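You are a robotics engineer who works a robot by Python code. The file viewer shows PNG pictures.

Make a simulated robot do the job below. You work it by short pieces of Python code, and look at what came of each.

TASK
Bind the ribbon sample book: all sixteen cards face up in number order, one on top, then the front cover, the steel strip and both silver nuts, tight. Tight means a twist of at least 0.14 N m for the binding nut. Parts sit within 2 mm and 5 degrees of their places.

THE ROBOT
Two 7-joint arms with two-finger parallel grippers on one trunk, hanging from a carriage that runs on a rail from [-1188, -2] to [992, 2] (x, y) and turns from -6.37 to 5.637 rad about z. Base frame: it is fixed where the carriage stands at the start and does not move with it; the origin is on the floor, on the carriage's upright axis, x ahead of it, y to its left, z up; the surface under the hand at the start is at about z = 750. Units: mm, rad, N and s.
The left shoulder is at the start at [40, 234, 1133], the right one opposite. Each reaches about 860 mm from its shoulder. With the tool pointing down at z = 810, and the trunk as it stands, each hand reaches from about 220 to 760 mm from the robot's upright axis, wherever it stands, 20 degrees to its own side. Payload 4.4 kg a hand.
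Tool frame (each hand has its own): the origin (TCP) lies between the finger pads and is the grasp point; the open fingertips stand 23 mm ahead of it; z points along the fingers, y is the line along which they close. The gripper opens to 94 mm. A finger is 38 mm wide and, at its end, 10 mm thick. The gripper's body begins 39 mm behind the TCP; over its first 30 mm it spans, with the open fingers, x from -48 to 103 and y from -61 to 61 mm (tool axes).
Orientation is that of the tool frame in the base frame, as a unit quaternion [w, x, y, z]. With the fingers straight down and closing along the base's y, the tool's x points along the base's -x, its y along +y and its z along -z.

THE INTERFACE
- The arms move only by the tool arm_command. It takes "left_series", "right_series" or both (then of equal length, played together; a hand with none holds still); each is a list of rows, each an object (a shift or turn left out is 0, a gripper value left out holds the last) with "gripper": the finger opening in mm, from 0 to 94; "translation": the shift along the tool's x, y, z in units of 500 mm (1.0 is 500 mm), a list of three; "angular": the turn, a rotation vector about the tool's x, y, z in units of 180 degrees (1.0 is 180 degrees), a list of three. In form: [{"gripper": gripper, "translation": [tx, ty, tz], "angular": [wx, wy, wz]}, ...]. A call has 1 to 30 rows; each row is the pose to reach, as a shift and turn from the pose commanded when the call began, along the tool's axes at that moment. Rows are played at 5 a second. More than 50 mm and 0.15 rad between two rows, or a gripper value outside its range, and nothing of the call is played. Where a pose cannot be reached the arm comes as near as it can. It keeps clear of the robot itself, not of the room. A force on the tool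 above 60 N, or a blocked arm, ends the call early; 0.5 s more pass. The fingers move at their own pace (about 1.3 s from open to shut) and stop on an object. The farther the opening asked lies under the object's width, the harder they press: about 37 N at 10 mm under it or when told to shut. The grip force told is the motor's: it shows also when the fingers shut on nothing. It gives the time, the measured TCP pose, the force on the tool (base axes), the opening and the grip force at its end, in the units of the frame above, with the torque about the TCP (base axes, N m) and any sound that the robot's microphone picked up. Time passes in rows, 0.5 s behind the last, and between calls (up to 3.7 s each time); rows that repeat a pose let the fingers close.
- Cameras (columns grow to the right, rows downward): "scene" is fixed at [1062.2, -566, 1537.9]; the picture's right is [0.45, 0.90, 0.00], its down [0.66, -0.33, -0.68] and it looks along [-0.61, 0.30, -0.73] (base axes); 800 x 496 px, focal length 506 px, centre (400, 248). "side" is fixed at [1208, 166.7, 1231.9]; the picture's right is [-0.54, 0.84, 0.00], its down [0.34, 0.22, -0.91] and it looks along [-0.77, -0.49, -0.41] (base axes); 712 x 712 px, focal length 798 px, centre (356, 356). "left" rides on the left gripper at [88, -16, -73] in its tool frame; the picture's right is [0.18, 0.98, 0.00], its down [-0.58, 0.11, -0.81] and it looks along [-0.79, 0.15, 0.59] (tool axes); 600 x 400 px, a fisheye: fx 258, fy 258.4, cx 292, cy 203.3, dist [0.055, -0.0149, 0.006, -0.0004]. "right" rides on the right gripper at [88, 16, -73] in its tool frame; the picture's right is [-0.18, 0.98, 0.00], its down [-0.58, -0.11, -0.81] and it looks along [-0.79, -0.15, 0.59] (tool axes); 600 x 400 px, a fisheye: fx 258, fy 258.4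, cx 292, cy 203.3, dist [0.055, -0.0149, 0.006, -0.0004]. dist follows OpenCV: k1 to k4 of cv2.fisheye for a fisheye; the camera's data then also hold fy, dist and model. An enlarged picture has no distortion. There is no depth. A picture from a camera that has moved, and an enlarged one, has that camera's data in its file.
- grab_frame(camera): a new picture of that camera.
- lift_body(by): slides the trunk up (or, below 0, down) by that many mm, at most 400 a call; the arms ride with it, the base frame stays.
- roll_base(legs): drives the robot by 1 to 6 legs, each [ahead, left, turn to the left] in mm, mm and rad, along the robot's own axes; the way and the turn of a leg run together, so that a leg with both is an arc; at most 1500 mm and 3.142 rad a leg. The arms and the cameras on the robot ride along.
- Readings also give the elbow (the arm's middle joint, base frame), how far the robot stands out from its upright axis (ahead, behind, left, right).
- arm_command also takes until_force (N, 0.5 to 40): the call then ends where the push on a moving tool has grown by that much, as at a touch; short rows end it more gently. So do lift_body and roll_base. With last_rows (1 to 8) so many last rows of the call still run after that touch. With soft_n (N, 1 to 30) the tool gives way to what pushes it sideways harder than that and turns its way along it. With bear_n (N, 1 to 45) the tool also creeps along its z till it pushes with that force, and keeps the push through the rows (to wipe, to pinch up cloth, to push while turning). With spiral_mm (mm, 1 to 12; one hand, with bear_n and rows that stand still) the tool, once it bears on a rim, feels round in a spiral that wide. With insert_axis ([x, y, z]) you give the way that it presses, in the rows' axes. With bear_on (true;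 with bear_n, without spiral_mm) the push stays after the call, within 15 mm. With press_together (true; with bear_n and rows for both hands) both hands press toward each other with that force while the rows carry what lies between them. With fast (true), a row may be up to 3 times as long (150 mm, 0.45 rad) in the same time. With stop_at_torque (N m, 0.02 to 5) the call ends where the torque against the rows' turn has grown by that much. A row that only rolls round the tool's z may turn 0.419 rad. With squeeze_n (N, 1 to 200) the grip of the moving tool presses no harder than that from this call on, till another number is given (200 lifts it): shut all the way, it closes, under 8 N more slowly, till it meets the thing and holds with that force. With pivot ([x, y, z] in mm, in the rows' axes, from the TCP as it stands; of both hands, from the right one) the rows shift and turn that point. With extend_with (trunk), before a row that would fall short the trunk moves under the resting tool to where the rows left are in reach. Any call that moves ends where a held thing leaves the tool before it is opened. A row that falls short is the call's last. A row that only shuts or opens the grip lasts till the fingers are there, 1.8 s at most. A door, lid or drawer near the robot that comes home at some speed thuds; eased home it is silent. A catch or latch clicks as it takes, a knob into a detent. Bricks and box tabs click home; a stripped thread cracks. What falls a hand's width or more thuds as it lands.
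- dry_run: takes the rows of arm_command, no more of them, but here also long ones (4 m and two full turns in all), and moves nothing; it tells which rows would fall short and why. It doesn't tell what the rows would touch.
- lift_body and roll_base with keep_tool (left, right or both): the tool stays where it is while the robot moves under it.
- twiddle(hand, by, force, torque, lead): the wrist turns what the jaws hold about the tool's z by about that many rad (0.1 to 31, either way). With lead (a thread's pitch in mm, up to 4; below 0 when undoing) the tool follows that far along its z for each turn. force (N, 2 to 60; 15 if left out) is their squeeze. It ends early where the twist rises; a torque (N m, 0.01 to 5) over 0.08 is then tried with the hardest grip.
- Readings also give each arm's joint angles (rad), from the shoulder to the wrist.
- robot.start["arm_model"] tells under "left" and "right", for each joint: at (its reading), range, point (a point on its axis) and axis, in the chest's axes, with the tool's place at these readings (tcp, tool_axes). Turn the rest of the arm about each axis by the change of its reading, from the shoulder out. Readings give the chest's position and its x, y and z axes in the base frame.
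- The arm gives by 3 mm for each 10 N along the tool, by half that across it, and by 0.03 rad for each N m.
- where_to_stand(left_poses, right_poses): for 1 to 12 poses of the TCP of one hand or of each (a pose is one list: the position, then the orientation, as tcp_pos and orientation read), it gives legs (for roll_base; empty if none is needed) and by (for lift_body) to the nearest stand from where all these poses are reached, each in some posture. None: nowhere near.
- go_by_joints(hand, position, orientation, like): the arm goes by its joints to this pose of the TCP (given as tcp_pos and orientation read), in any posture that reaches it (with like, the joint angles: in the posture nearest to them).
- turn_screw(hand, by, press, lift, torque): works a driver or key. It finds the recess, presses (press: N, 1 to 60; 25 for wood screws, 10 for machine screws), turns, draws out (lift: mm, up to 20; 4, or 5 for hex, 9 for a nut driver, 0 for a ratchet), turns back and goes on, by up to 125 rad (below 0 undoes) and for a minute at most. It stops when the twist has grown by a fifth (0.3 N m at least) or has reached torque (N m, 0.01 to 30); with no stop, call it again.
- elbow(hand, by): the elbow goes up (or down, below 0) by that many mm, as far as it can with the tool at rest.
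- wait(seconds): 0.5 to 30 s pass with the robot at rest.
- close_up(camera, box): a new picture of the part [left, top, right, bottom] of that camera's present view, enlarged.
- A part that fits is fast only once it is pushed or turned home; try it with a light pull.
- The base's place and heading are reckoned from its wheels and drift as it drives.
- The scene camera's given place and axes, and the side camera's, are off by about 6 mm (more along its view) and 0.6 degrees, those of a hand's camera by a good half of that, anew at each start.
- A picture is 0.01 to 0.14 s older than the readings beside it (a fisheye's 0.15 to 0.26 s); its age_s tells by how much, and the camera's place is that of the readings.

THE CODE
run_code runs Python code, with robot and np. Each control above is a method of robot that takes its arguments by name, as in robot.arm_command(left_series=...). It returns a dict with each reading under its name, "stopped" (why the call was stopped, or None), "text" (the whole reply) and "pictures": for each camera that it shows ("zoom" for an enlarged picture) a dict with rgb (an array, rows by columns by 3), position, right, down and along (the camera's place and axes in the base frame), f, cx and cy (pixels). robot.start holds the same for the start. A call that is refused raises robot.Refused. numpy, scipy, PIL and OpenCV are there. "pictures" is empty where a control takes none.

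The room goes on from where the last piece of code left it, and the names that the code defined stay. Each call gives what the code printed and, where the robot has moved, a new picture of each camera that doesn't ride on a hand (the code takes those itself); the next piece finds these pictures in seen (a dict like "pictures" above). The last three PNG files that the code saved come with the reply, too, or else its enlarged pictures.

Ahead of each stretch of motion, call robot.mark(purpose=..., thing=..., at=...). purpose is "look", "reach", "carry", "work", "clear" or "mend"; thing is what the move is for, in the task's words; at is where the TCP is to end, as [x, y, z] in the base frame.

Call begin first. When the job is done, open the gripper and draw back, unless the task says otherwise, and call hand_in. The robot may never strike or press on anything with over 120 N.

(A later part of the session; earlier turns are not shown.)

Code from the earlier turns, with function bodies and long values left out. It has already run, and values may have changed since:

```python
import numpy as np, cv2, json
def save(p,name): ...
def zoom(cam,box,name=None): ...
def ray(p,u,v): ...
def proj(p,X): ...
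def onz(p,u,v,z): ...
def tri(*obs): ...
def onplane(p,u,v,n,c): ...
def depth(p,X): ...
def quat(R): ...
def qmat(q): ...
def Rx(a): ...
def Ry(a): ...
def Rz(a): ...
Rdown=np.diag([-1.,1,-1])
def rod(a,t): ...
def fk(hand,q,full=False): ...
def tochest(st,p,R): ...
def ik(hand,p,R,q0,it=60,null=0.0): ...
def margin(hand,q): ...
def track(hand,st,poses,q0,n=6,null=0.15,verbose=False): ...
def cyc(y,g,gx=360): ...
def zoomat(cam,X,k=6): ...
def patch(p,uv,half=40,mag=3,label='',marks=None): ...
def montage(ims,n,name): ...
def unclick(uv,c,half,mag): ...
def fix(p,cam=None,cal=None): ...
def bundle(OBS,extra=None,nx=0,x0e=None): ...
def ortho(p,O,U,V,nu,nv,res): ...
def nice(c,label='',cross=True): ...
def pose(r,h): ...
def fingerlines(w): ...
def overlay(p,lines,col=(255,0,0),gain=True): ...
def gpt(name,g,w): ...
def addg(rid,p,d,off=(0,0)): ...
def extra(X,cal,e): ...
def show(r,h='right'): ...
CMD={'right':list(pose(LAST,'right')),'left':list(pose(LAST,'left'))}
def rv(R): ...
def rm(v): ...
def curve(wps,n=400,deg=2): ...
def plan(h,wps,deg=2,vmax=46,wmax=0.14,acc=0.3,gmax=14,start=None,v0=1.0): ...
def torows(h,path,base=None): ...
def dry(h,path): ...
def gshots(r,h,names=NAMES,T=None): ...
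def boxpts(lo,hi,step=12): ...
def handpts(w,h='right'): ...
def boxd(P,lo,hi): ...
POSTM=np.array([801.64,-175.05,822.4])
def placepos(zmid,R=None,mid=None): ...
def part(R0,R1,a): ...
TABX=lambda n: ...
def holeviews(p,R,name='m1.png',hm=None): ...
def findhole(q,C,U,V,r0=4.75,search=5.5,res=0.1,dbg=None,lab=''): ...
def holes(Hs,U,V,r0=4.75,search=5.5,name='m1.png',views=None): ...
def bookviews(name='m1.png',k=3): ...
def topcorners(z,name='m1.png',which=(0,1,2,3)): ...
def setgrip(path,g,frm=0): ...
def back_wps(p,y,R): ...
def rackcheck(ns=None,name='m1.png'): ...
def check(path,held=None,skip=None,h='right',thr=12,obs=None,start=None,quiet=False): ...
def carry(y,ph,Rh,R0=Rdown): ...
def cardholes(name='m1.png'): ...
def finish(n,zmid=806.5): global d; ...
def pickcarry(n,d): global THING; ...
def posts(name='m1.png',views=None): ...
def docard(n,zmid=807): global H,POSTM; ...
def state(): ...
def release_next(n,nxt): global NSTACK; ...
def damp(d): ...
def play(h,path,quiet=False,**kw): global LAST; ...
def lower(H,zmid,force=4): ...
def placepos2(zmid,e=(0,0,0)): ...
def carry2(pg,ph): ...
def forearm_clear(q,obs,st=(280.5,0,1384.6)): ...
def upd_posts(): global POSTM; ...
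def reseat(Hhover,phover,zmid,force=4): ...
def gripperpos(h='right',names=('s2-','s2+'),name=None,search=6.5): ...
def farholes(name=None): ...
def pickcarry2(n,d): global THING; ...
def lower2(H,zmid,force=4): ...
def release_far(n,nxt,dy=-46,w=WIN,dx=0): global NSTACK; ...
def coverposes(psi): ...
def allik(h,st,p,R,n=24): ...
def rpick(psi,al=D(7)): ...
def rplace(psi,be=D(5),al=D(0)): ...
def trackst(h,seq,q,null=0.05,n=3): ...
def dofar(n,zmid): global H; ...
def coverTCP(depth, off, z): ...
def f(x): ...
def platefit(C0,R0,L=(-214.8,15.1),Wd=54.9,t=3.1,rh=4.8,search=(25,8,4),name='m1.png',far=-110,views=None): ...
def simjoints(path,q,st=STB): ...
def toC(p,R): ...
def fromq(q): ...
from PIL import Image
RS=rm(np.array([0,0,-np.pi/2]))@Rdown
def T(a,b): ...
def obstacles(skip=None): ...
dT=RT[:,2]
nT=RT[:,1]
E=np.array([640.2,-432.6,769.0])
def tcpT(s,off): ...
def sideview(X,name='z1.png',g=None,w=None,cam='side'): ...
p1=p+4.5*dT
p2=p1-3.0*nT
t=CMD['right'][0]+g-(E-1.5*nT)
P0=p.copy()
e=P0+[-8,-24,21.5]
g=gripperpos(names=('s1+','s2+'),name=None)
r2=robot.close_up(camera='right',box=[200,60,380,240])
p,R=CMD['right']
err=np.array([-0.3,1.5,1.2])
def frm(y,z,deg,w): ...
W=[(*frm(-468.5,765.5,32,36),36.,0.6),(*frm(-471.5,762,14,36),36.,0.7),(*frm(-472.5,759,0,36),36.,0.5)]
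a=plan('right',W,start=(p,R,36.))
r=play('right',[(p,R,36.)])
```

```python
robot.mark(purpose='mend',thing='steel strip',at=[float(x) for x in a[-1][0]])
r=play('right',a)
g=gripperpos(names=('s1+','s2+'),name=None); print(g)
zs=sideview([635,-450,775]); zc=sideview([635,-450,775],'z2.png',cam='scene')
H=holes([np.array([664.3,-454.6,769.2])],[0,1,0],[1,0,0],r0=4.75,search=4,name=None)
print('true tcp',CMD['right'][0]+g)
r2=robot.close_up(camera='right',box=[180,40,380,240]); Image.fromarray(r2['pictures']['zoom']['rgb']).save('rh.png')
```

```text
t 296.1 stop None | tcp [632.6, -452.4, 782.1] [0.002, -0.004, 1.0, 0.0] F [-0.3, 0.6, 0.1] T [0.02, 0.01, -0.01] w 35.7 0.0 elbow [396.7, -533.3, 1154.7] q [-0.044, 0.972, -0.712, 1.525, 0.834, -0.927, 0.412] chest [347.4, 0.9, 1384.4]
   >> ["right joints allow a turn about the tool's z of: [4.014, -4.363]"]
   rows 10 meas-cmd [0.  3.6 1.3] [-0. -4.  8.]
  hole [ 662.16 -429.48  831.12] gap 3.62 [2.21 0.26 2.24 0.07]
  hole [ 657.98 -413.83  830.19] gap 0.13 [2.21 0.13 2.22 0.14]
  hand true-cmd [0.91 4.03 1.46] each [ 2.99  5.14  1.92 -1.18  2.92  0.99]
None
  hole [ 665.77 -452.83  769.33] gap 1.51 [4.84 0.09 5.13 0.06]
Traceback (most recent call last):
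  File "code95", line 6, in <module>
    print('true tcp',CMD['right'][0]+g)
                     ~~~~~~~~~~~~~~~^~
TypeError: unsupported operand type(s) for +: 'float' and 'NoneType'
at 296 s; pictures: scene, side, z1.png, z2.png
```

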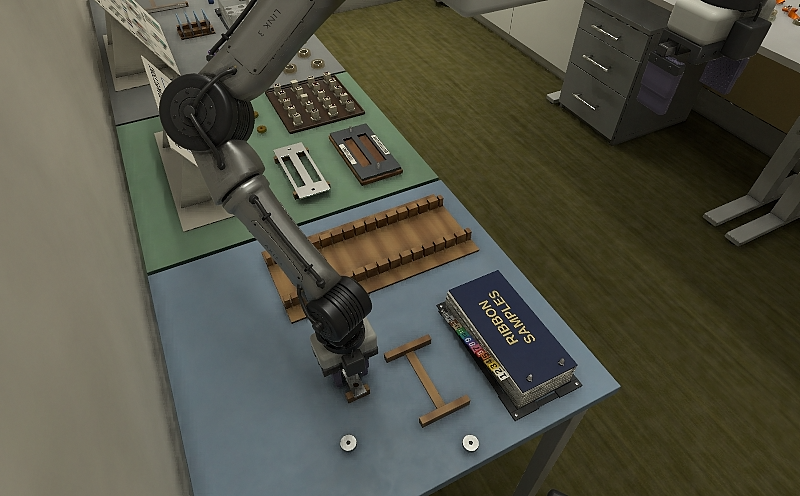

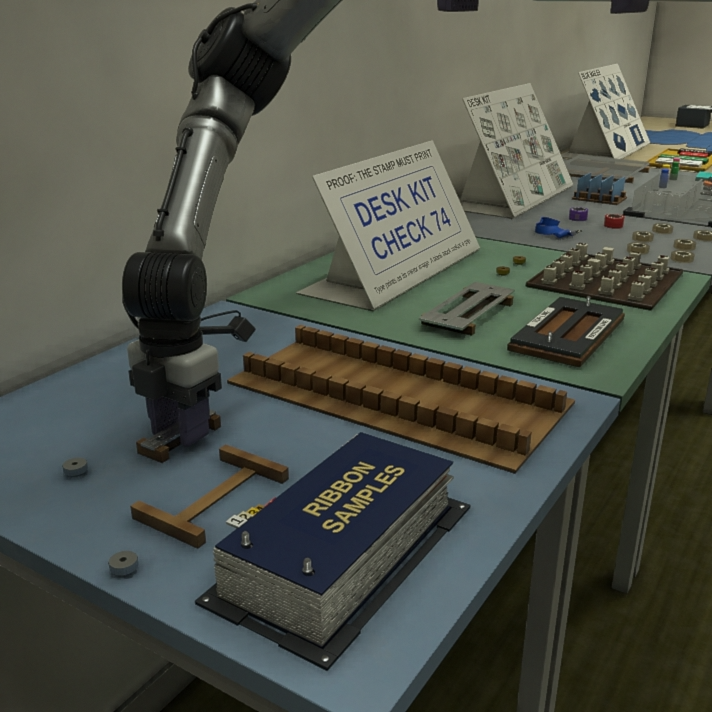

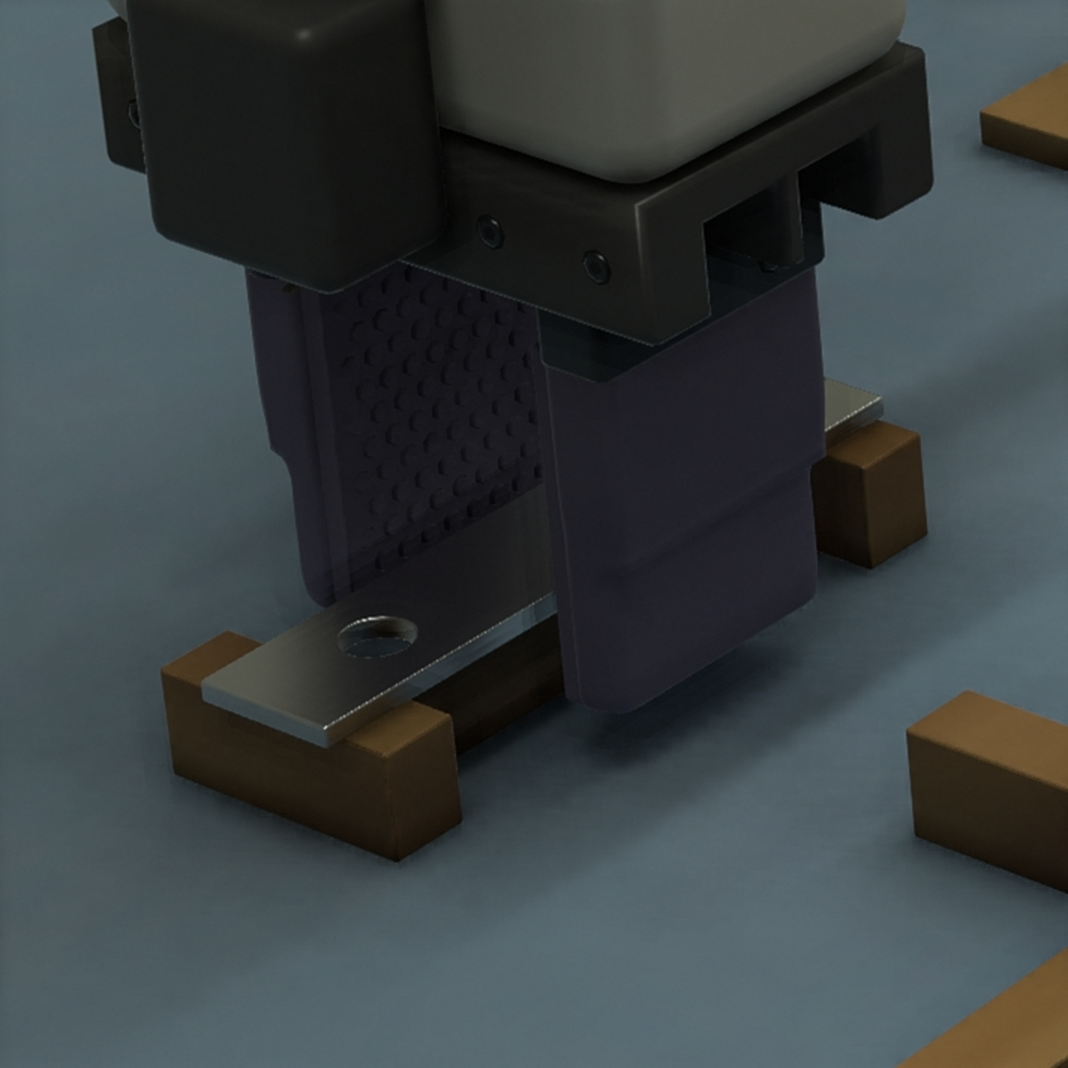

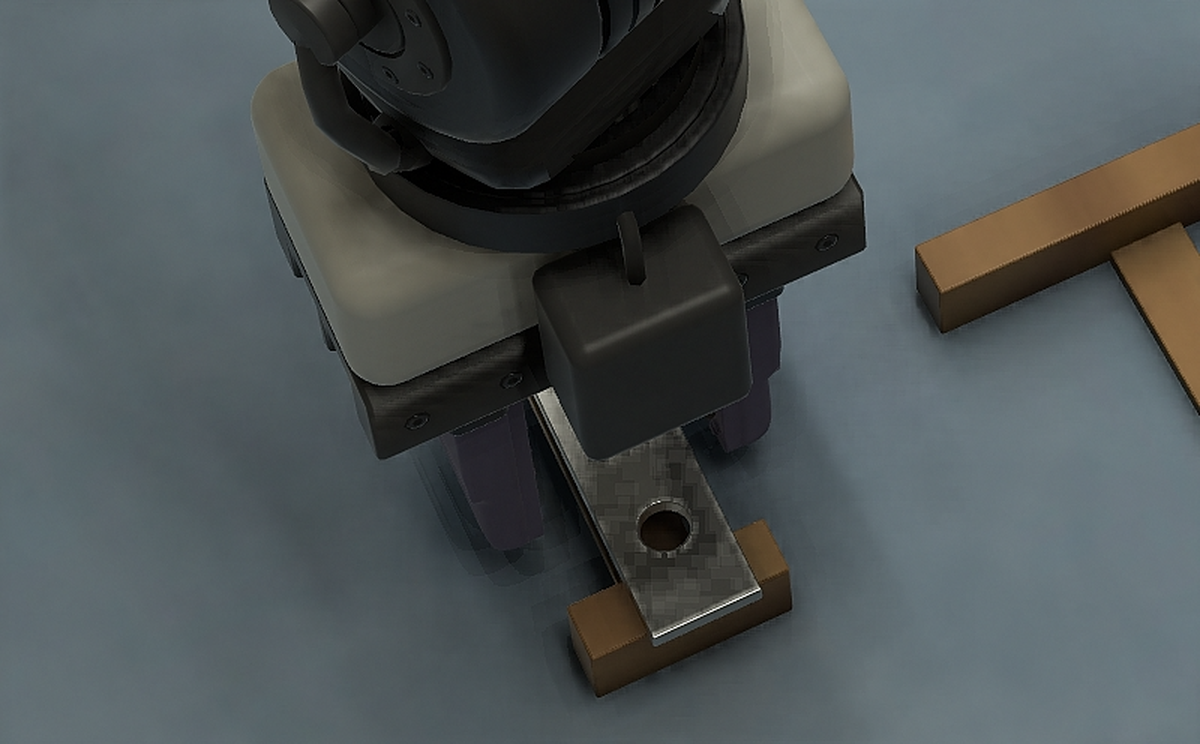

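```python
fs,fc=fix(zs),fix(zc)
A_=T((326,729),(761,590))[0]; B_=T((202,682),(652,637))[0]; print(A_,B_,(A_+B_)/2, np.linalg.norm(A_-B_))
p,R=CMD['right']
dy=((A_+B_)/2)[1]-(p[1]+2.9); print('dy',dy)
p1=p+[0.5,np.clip(dy,-1.5,1.5),-0.5]
r=play('right',[(p1,R,26.),(p1,R,0.),(p1,R,0.),(p1,R,0.)],squeeze_n=10)
def hz(name=None,box=[180,40,380,240]):
    im=robot.close_up(camera='right',box=box)['pictures']['zoom']
    if name: Image.fromarray(im['rgb']).save(name)
    return im
h0=hz()
robot.mark(purpose='mend',thing='steel strip',at=[float(x) for x in p1+[0,0,5]])
r=play('right',[(p1+[0,0,2],R,0.),(p1+[0,0,5],R,0.)]+[(p1+[0,0,5],R,0.)]*4)
h1=hz()
Image.fromarray(np.hstack([h0['rgb'],h1['rgb']])).save('rh.png')
zs=sideview([635,-450,775])
```

```text
[ 684.57 -441.81  769.25] [ 684.4  -463.49  769.22] [ 684.49 -452.65  769.24] 21.683523774568684
dy 0.4497080985103139
t 298.1 stop None | tcp [633.0, -452.2, 781.0] [0.002, -0.003, 1.0, 0.0] F [0.8, 0.3, -0.3] T [-0.04, -0.01, 0.02] w 21.7 9.9 elbow [394.7, -531.3, 1153.1] q [-0.044, 0.97, -0.712, 1.522, 0.836, -0.927, 0.41] chest [347.3, 0.7, 1384.5]
   >> ["right joints allow a turn about the tool's z of: [4.014, -4.363]"]
   rows 4 meas-cmd [-0.1   3.35  0.7 ] [-0. -4.  6.]
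t 299.4 stop None | tcp [632.0, -454.2, 785.7] [0.002, -0.003, 1.0, 0.0] F [-0.8, 0.0, -0.4] T [-0.02, -0.03, 0.01] w 21.7 9.6 elbow [396.7, -536.5, 1156.7] q [-0.049, 0.981, -0.709, 1.539, 0.838, -0.93, 0.417] chest [347.3, 0.8, 1384.4]
   >> ["right joints allow a turn about the tool's z of: [4.014, -4.189]"]
   rows 6 meas-cmd [-1.1   1.35  0.4 ] [-0. -4.  6.]
at 299 s; pictures: scene, side, rh.png, z1.png
```

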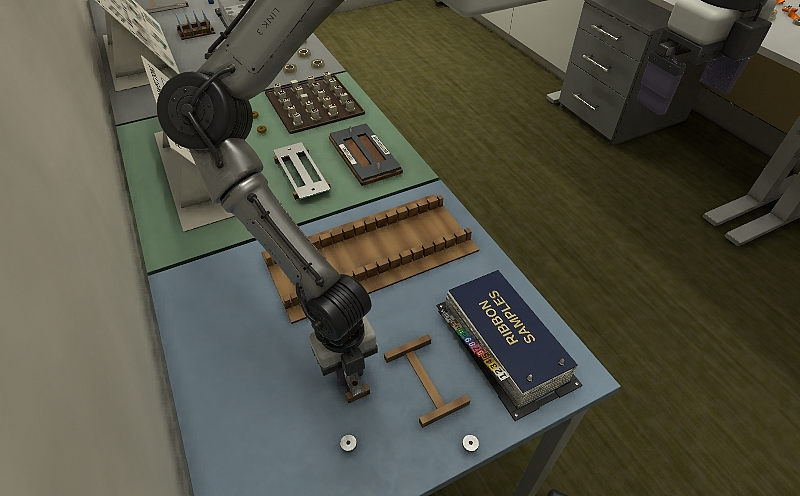

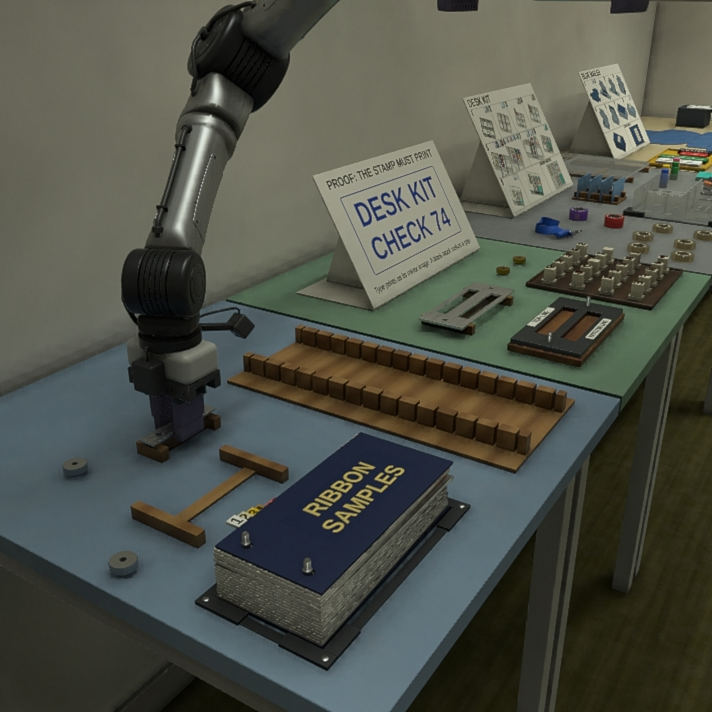

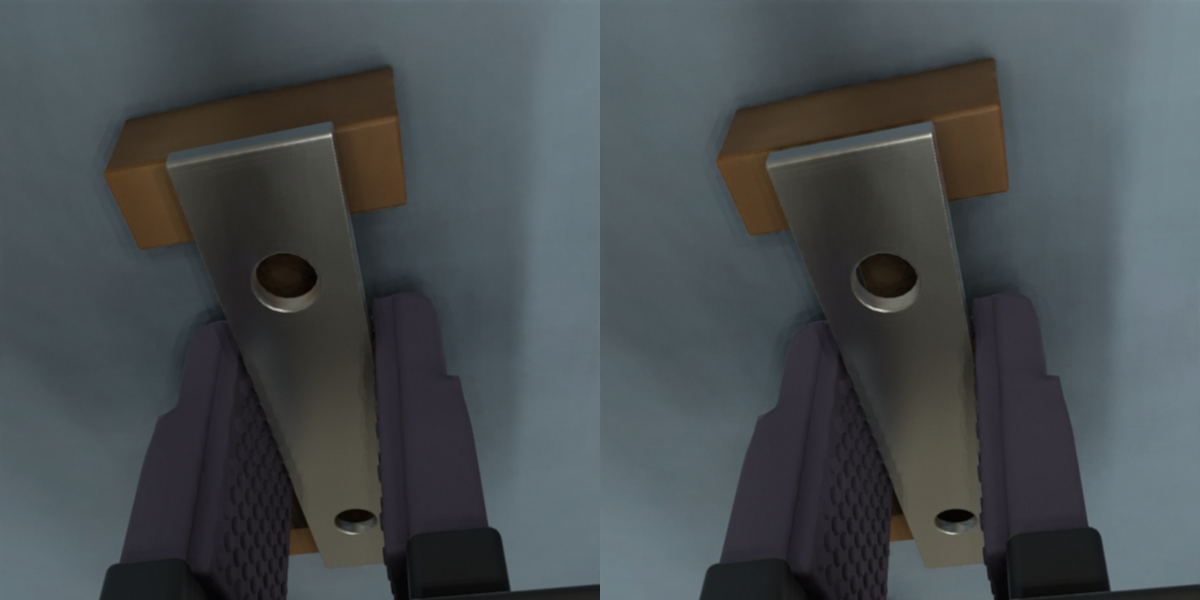

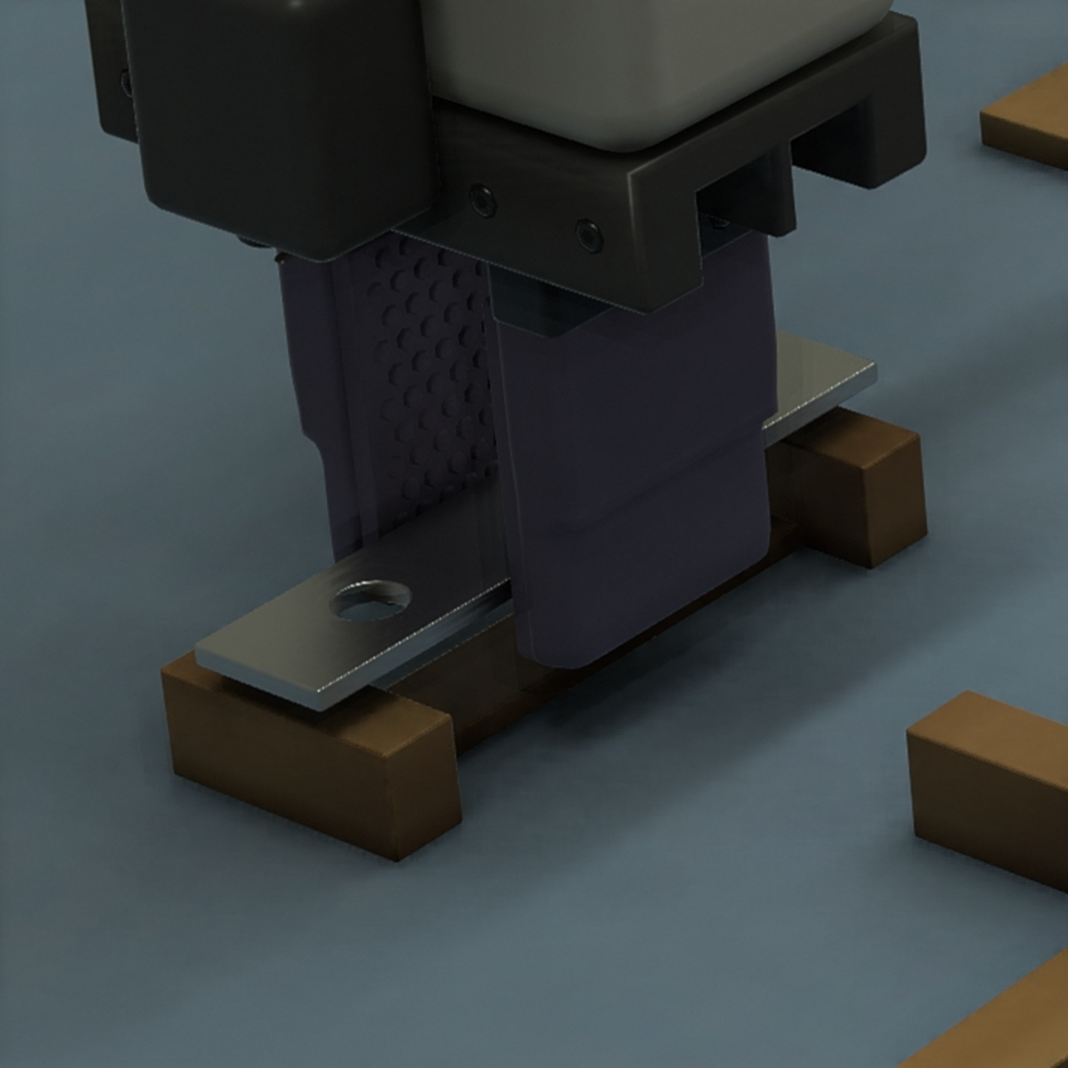

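```python
A=cv2.cvtColor(h0['rgb'],cv2.COLOR_RGB2GRAY).astype(np.float32); B=cv2.cvtColor(h1['rgb'],cv2.COLOR_RGB2GRAY).astype(np.float32)
def shift(A,B,box):
    l,t,r_,b_=box; m=cv2.matchTemplate(B[t-6:b_+6,l-6:r_+6],A[t:b_,l:r_],cv2.TM_CCOEFF_NORMED); j,i=np.unravel_index(m.argmax(),m.shape); return i-6,j-6,round(float(m.max()),2)
print(shift(A,B,(245,245,330,320)),shift(A,B,(325,500,378,540)),shift(A,B,(165,150,200,180)),shift(A,B,(305,120,335,150)))
p,R=CMD['right']
hov=np.array([POSTM[0],POSTM[1]+0.4,843.0])
held=np.array([[x,y,z] for x in np.linspace(-52.5,52.5,9) for y in(-11,11) for z in(12,15.2)])
c=plan('right',[(p+[0,0,35],Rdown,None,0.6),(p+[25,40,85],rm(np.array([0,0,-0.2]))@Rdown,None,0.8),(hov+[-15,-25,45],RS,None,0.8),(hov+[0,0,24],RS,None,0.45),(hov,RS,None,0.25)],acc=0.2)
res=check(c,held); d=dry('right',c); print(d)
if 'every row is in reach' in d and all(v[0]>3 for v in res.values()):
    robot.mark(purpose='carry',thing='steel strip',at=[float(POSTM[0]),float(POSTM[1]),832.5])
    r=play('right',c)
    zs=sideview(np.r_[POSTM[:2],830.]); zc=sideview(np.r_[POSTM[:2],830.],'z2.png',cam='scene')
    h2=hz('rh.png')
```

```text
(np.int64(0), np.int64(0), 0.99) (np.int64(0), np.int64(0), 0.99) (np.int64(0), np.int64(0), 0.99) (np.int64(0), np.int64(0), 0.99)
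  rows 21 reach 479..564 {('fing', 'bar'): (9.8, 0), ('held', 'blkF'): (5.7, 0), ('held', 'blkN'): (5.7, 0), ('fing', 'post1'): (8.3, 20), ('fing', 'post2'): (9.7, 20), ('held', 'post1'): (8.9, 20), ('held', 'post2'): (9.1, 20), ('fing', 'stack'): (11.3, 20)}
every row is in reach
t 304.1 stop None | tcp [800.8, -171.8, 844.5] [-0.002, 0.703, 0.711, -0.001] F [-0.8, 0.5, -0.4] T [0.0, 0.02, -0.01] w 21.7 9.8 elbow [511.7, -317.5, 1036.8] q [0.279, 0.267, -0.569, 1.457, 0.374, -1.559, 2.059] chest [347.3, 0.7, 1384.4]
   >> ["right joints allow a turn about the tool's z of: [1.396, -5.76]"]
   rows 21 meas-cmd [-0.83  3.88  1.5 ] [ 1.41  4.24 11.32]
at 304 s; pictures: scene, side, z1.png, z2.png, rh.png
```

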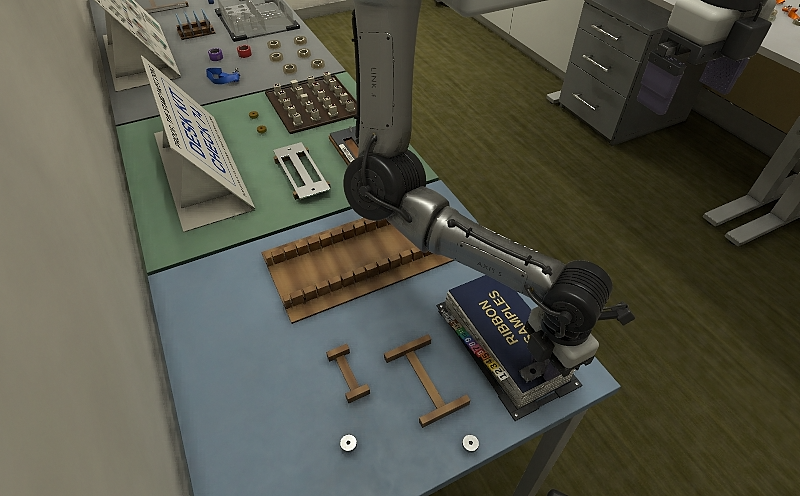

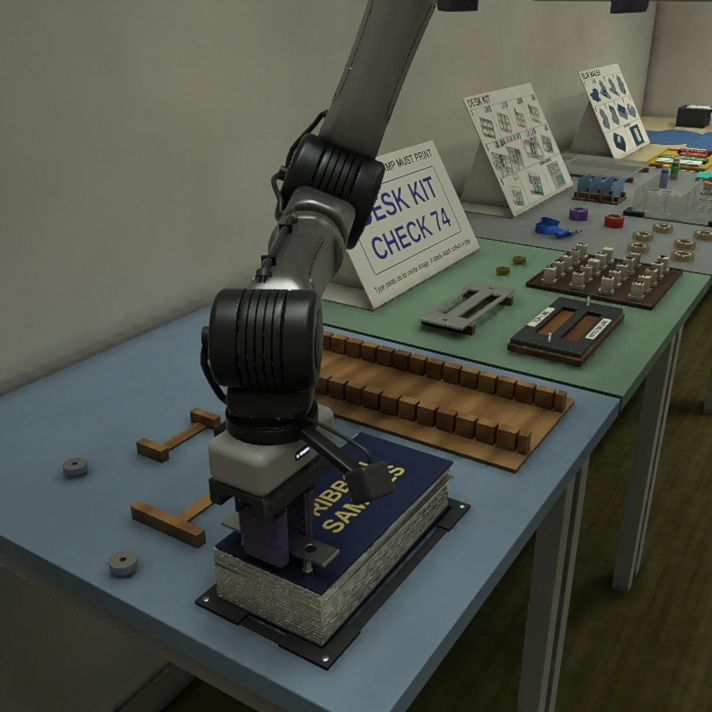

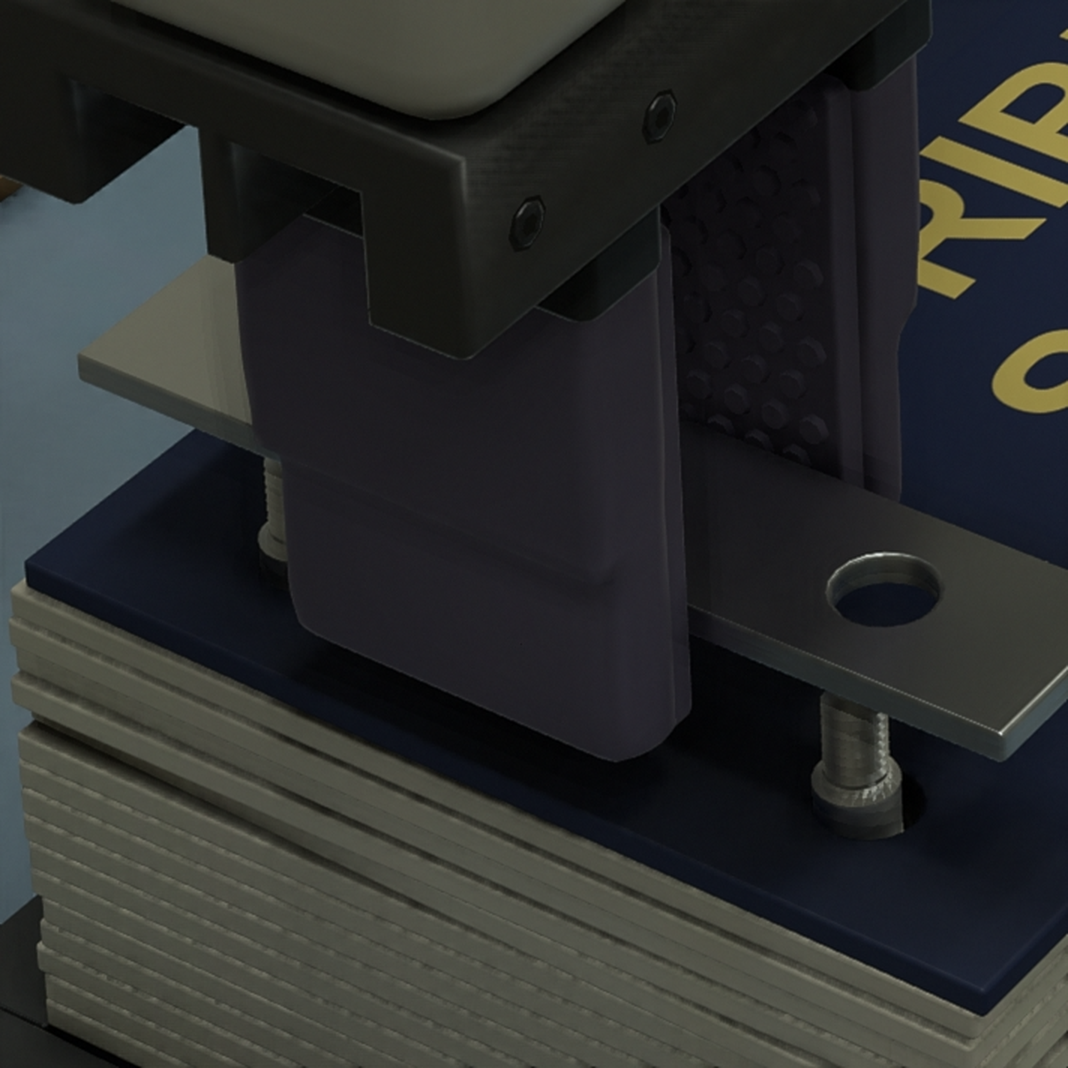

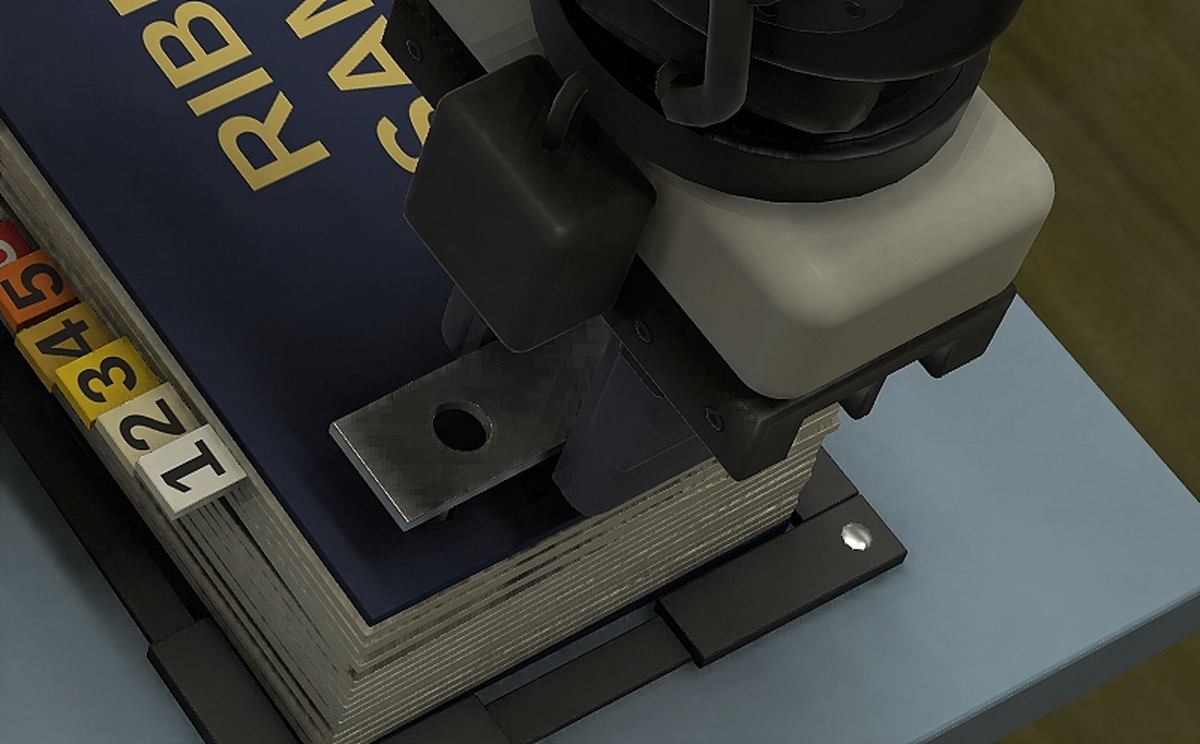

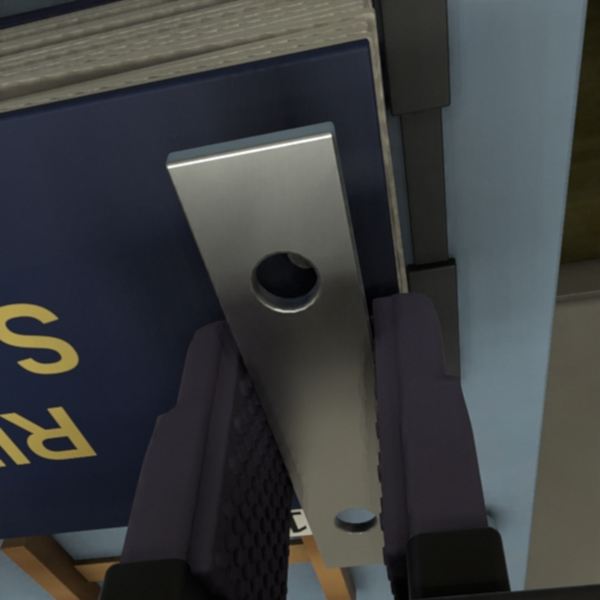

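```python
fs,fc=fix(zs),fix(zc)
Cn,e=T((78,354),(406,525)); print('corner',Cn,e)
def striphole(zt,guess,name='m1.png'):
    dbg=[];out=[]
    for q,s,nm in((zc,-1,'scene'),(zs,1,'side')):
        uv,r_,e=findhole(q,np.array([guess[0],guess[1]+s*31.93,zt]),[0,1,0],[1,0,0],4.8,3.5,dbg=dbg,lab=nm)
        X=onz(fix(q),*uv,zt); out.append(X); print(nm,X,r_,e)
    if name: montage(dbg,2,name)
    out=np.array(out); print('mid',out.mean(0),'off',out.mean(0)[:2]-POSTM[:2],'spacing',np.linalg.norm(out[1]-out[0]),'yaw mrad',-1000*(out[1]-out[0])[0]/64); return out
Hh=striphole(Cn[2],(799.5,-173))
print(onz(fs,1001/1.5,734/1.5,Cn[2]),onz(fc,331/1.5,424/1.5,Cn[2]))
```

```text
corner [ 811.64 -224.96  832.36] [0.04 0.04]
scene [ 800.49 -205.01  832.36] 4.852826065161882 0.09150162409548415
side [ 799.45 -142.13  832.36] 5.150228109596071 0.0675553414381902
mid [ 799.97 -173.57  832.36] off [-1.66  2.51] spacing 62.88872130179272 yaw mrad 16.261144784861514
[ 809.94 -122.25  832.36] [ 790.04 -225.08  832.36]
at 304 s; pictures: m1.png
```

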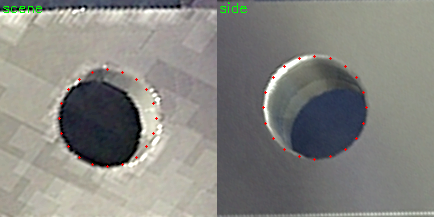

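```python
p,R=CMD['right']
R2=Rz(-0.013)@R; p1=p+[1.35,-2.0,0]
path=[(p1+[0,0,-1.5],R2,0.),(p1+[0,0,-4],R2,0.),(p1+[0,0,-7.5],R2,0.),(p1+[0,0,-10.3],R2,0.)]
r=play('right',path,until_force=3)
zs=sideview(np.r_[POSTM[:2],822.]); zc=sideview(np.r_[POSTM[:2],822.],'z2.png',cam='scene')
h3=hz('rh.png')
```

```text
t 305.3 stop None | tcp [802.4, -173.9, 833.8] [-0.001, 0.71, 0.705, 0.001] F [0.4, 0.9, -0.5] T [0.02, 0.0, 0.01] w 21.7 10.4 elbow [510.0, -315.5, 1039.7] q [0.279, 0.258, -0.565, 1.415, 0.367, -1.529, 2.059] chest [347.3, 0.8, 1384.4]
   >> ["right joints allow a turn about the tool's z of: [1.396, -5.76]"]
   rows 4 meas-cmd [-0.58  3.78  1.1 ] [ 2.83 -0.02  5.93]
at 305 s; pictures: scene, side, z1.png, z2.png, rh.png
```

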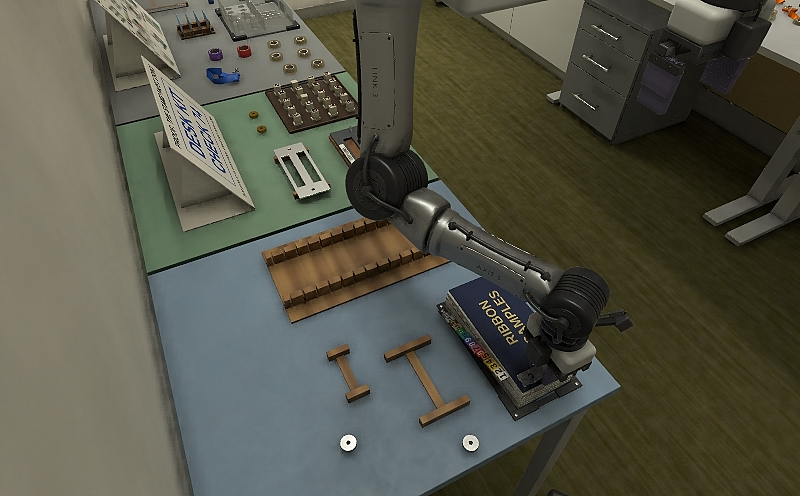

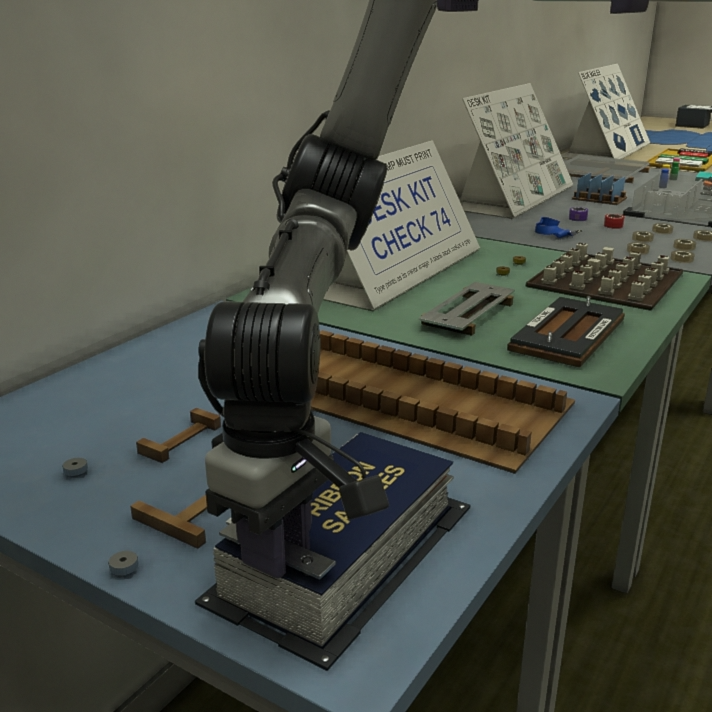

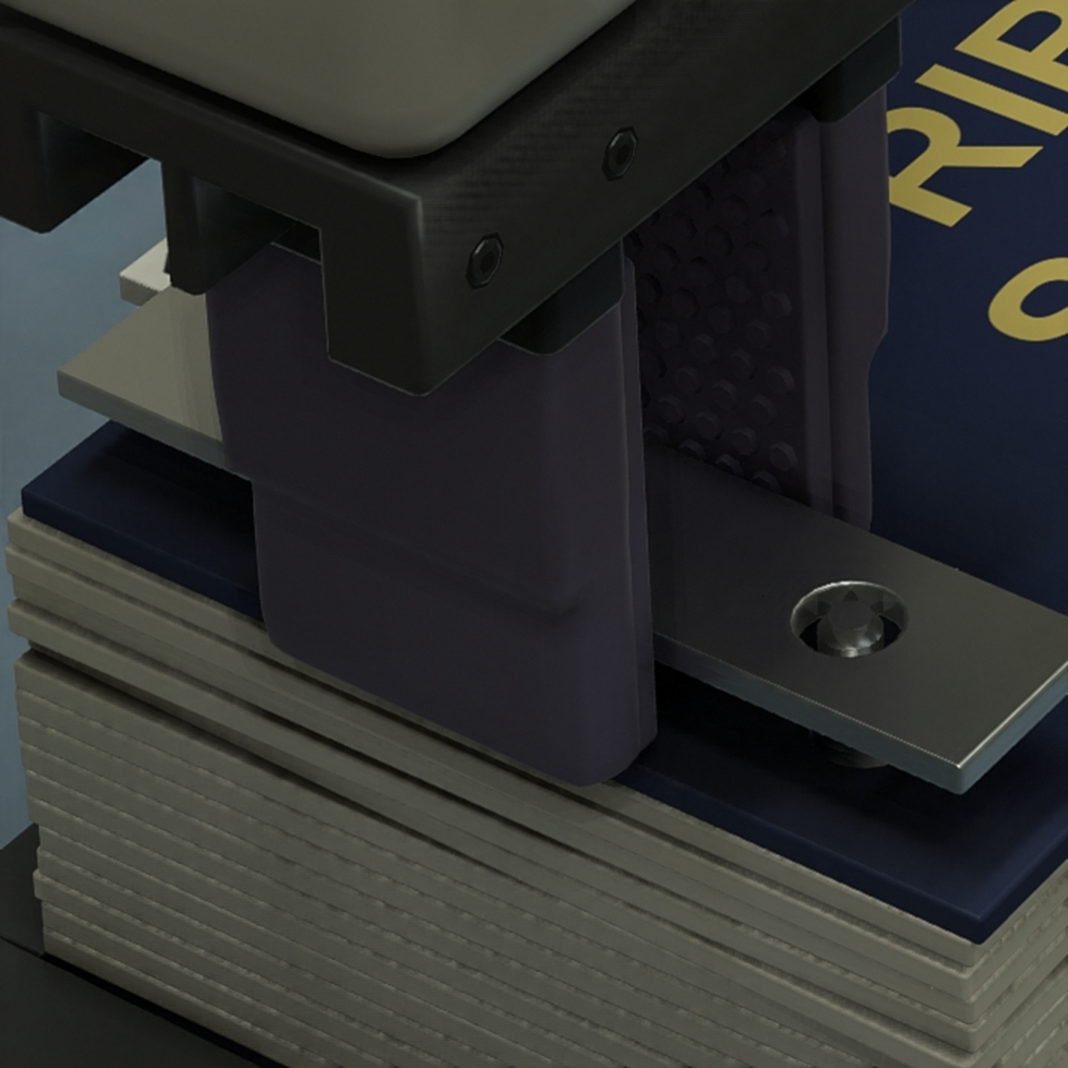

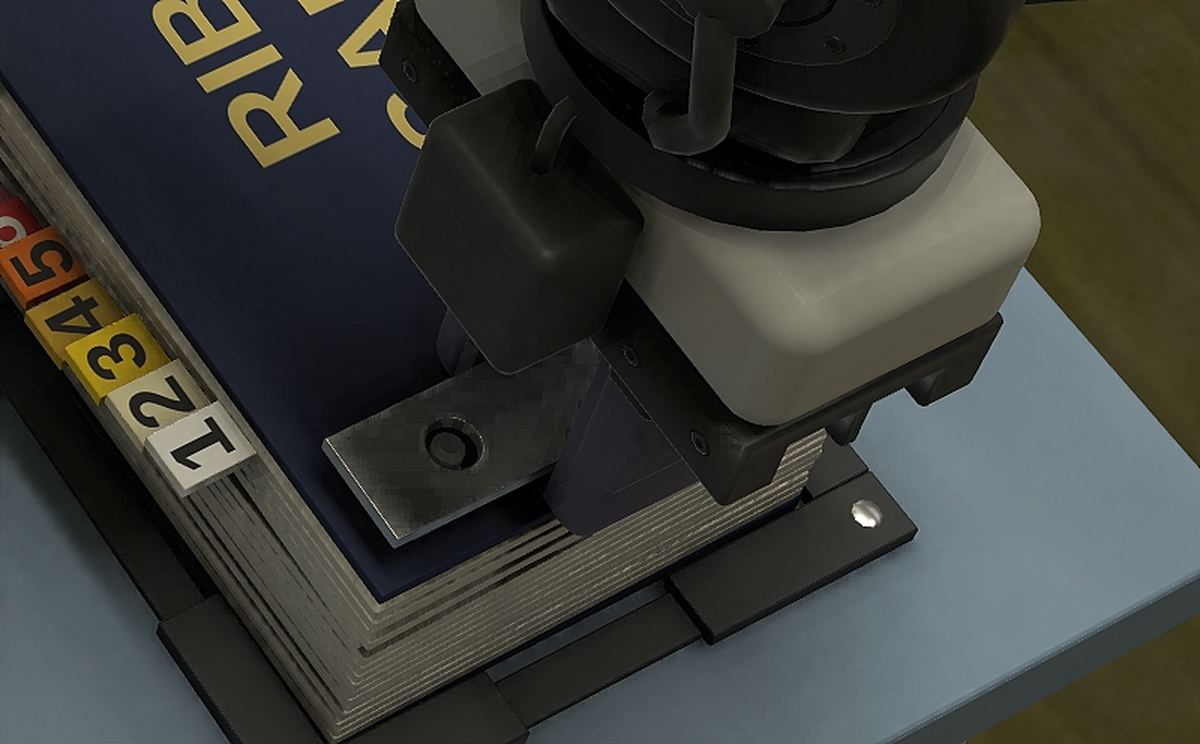

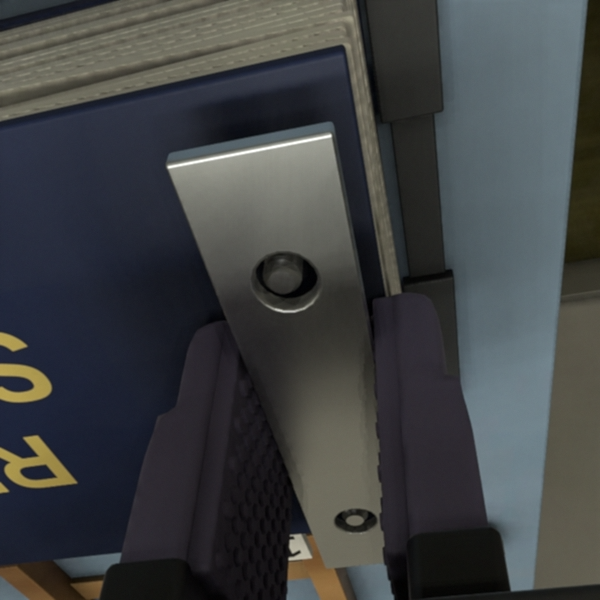

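```python
p,R=CMD['right']
p1=p+[0,-0.1,-1.0]
r=play('right',[(p1,R,0.)])
robot.mark(purpose='clear',thing='steel strip',at=[float(x) for x in p1])
r=play('right',[(p1,R,28.)])
zs=sideview(np.r_[POSTM[:2],812.]); zc=sideview(np.r_[POSTM[:2],812.],'z2.png',cam='scene')
h3=hz('rh.png')
```

```text
t 305.9 stop None | tcp [802.3, -174.5, 833.2] [-0.001, 0.71, 0.705, 0.001] F [-0.7, -0.5, -0.2] T [0.0, 0.03, 0.02] w 21.7 10.1 elbow [509.5, -313.9, 1041.3] q [0.279, 0.26, -0.564, 1.417, 0.367, -1.529, 2.059] chest [347.3, 0.7, 1384.4]
   >> ["right joints allow a turn about the tool's z of: [1.396, -5.76]"]
   rows 1 meas-cmd [-0.68  3.28  1.5 ] [ 2.83 -0.02  5.93]
t 306.6 stop None | tcp [802.3, -174.5, 833.1] [-0.001, 0.71, 0.705, 0.001] F [-0.5, 0.6, 1.3] T [0.05, -0.01, -0.01] w 28.8 0.1 elbow [509.5, -313.9, 1041.3] q [0.278, 0.26, -0.564, 1.417, 0.367, -1.529, 2.059] chest [347.3, 0.8, 1384.4]
   >> ["right joints allow a turn about the tool's z of: [1.396, -5.76]"]
   rows 1 meas-cmd [-0.68  3.28  1.4 ] [ 2.83 -0.02  5.93]
at 307 s; pictures: scene, side, z1.png, z2.png, rh.png
```

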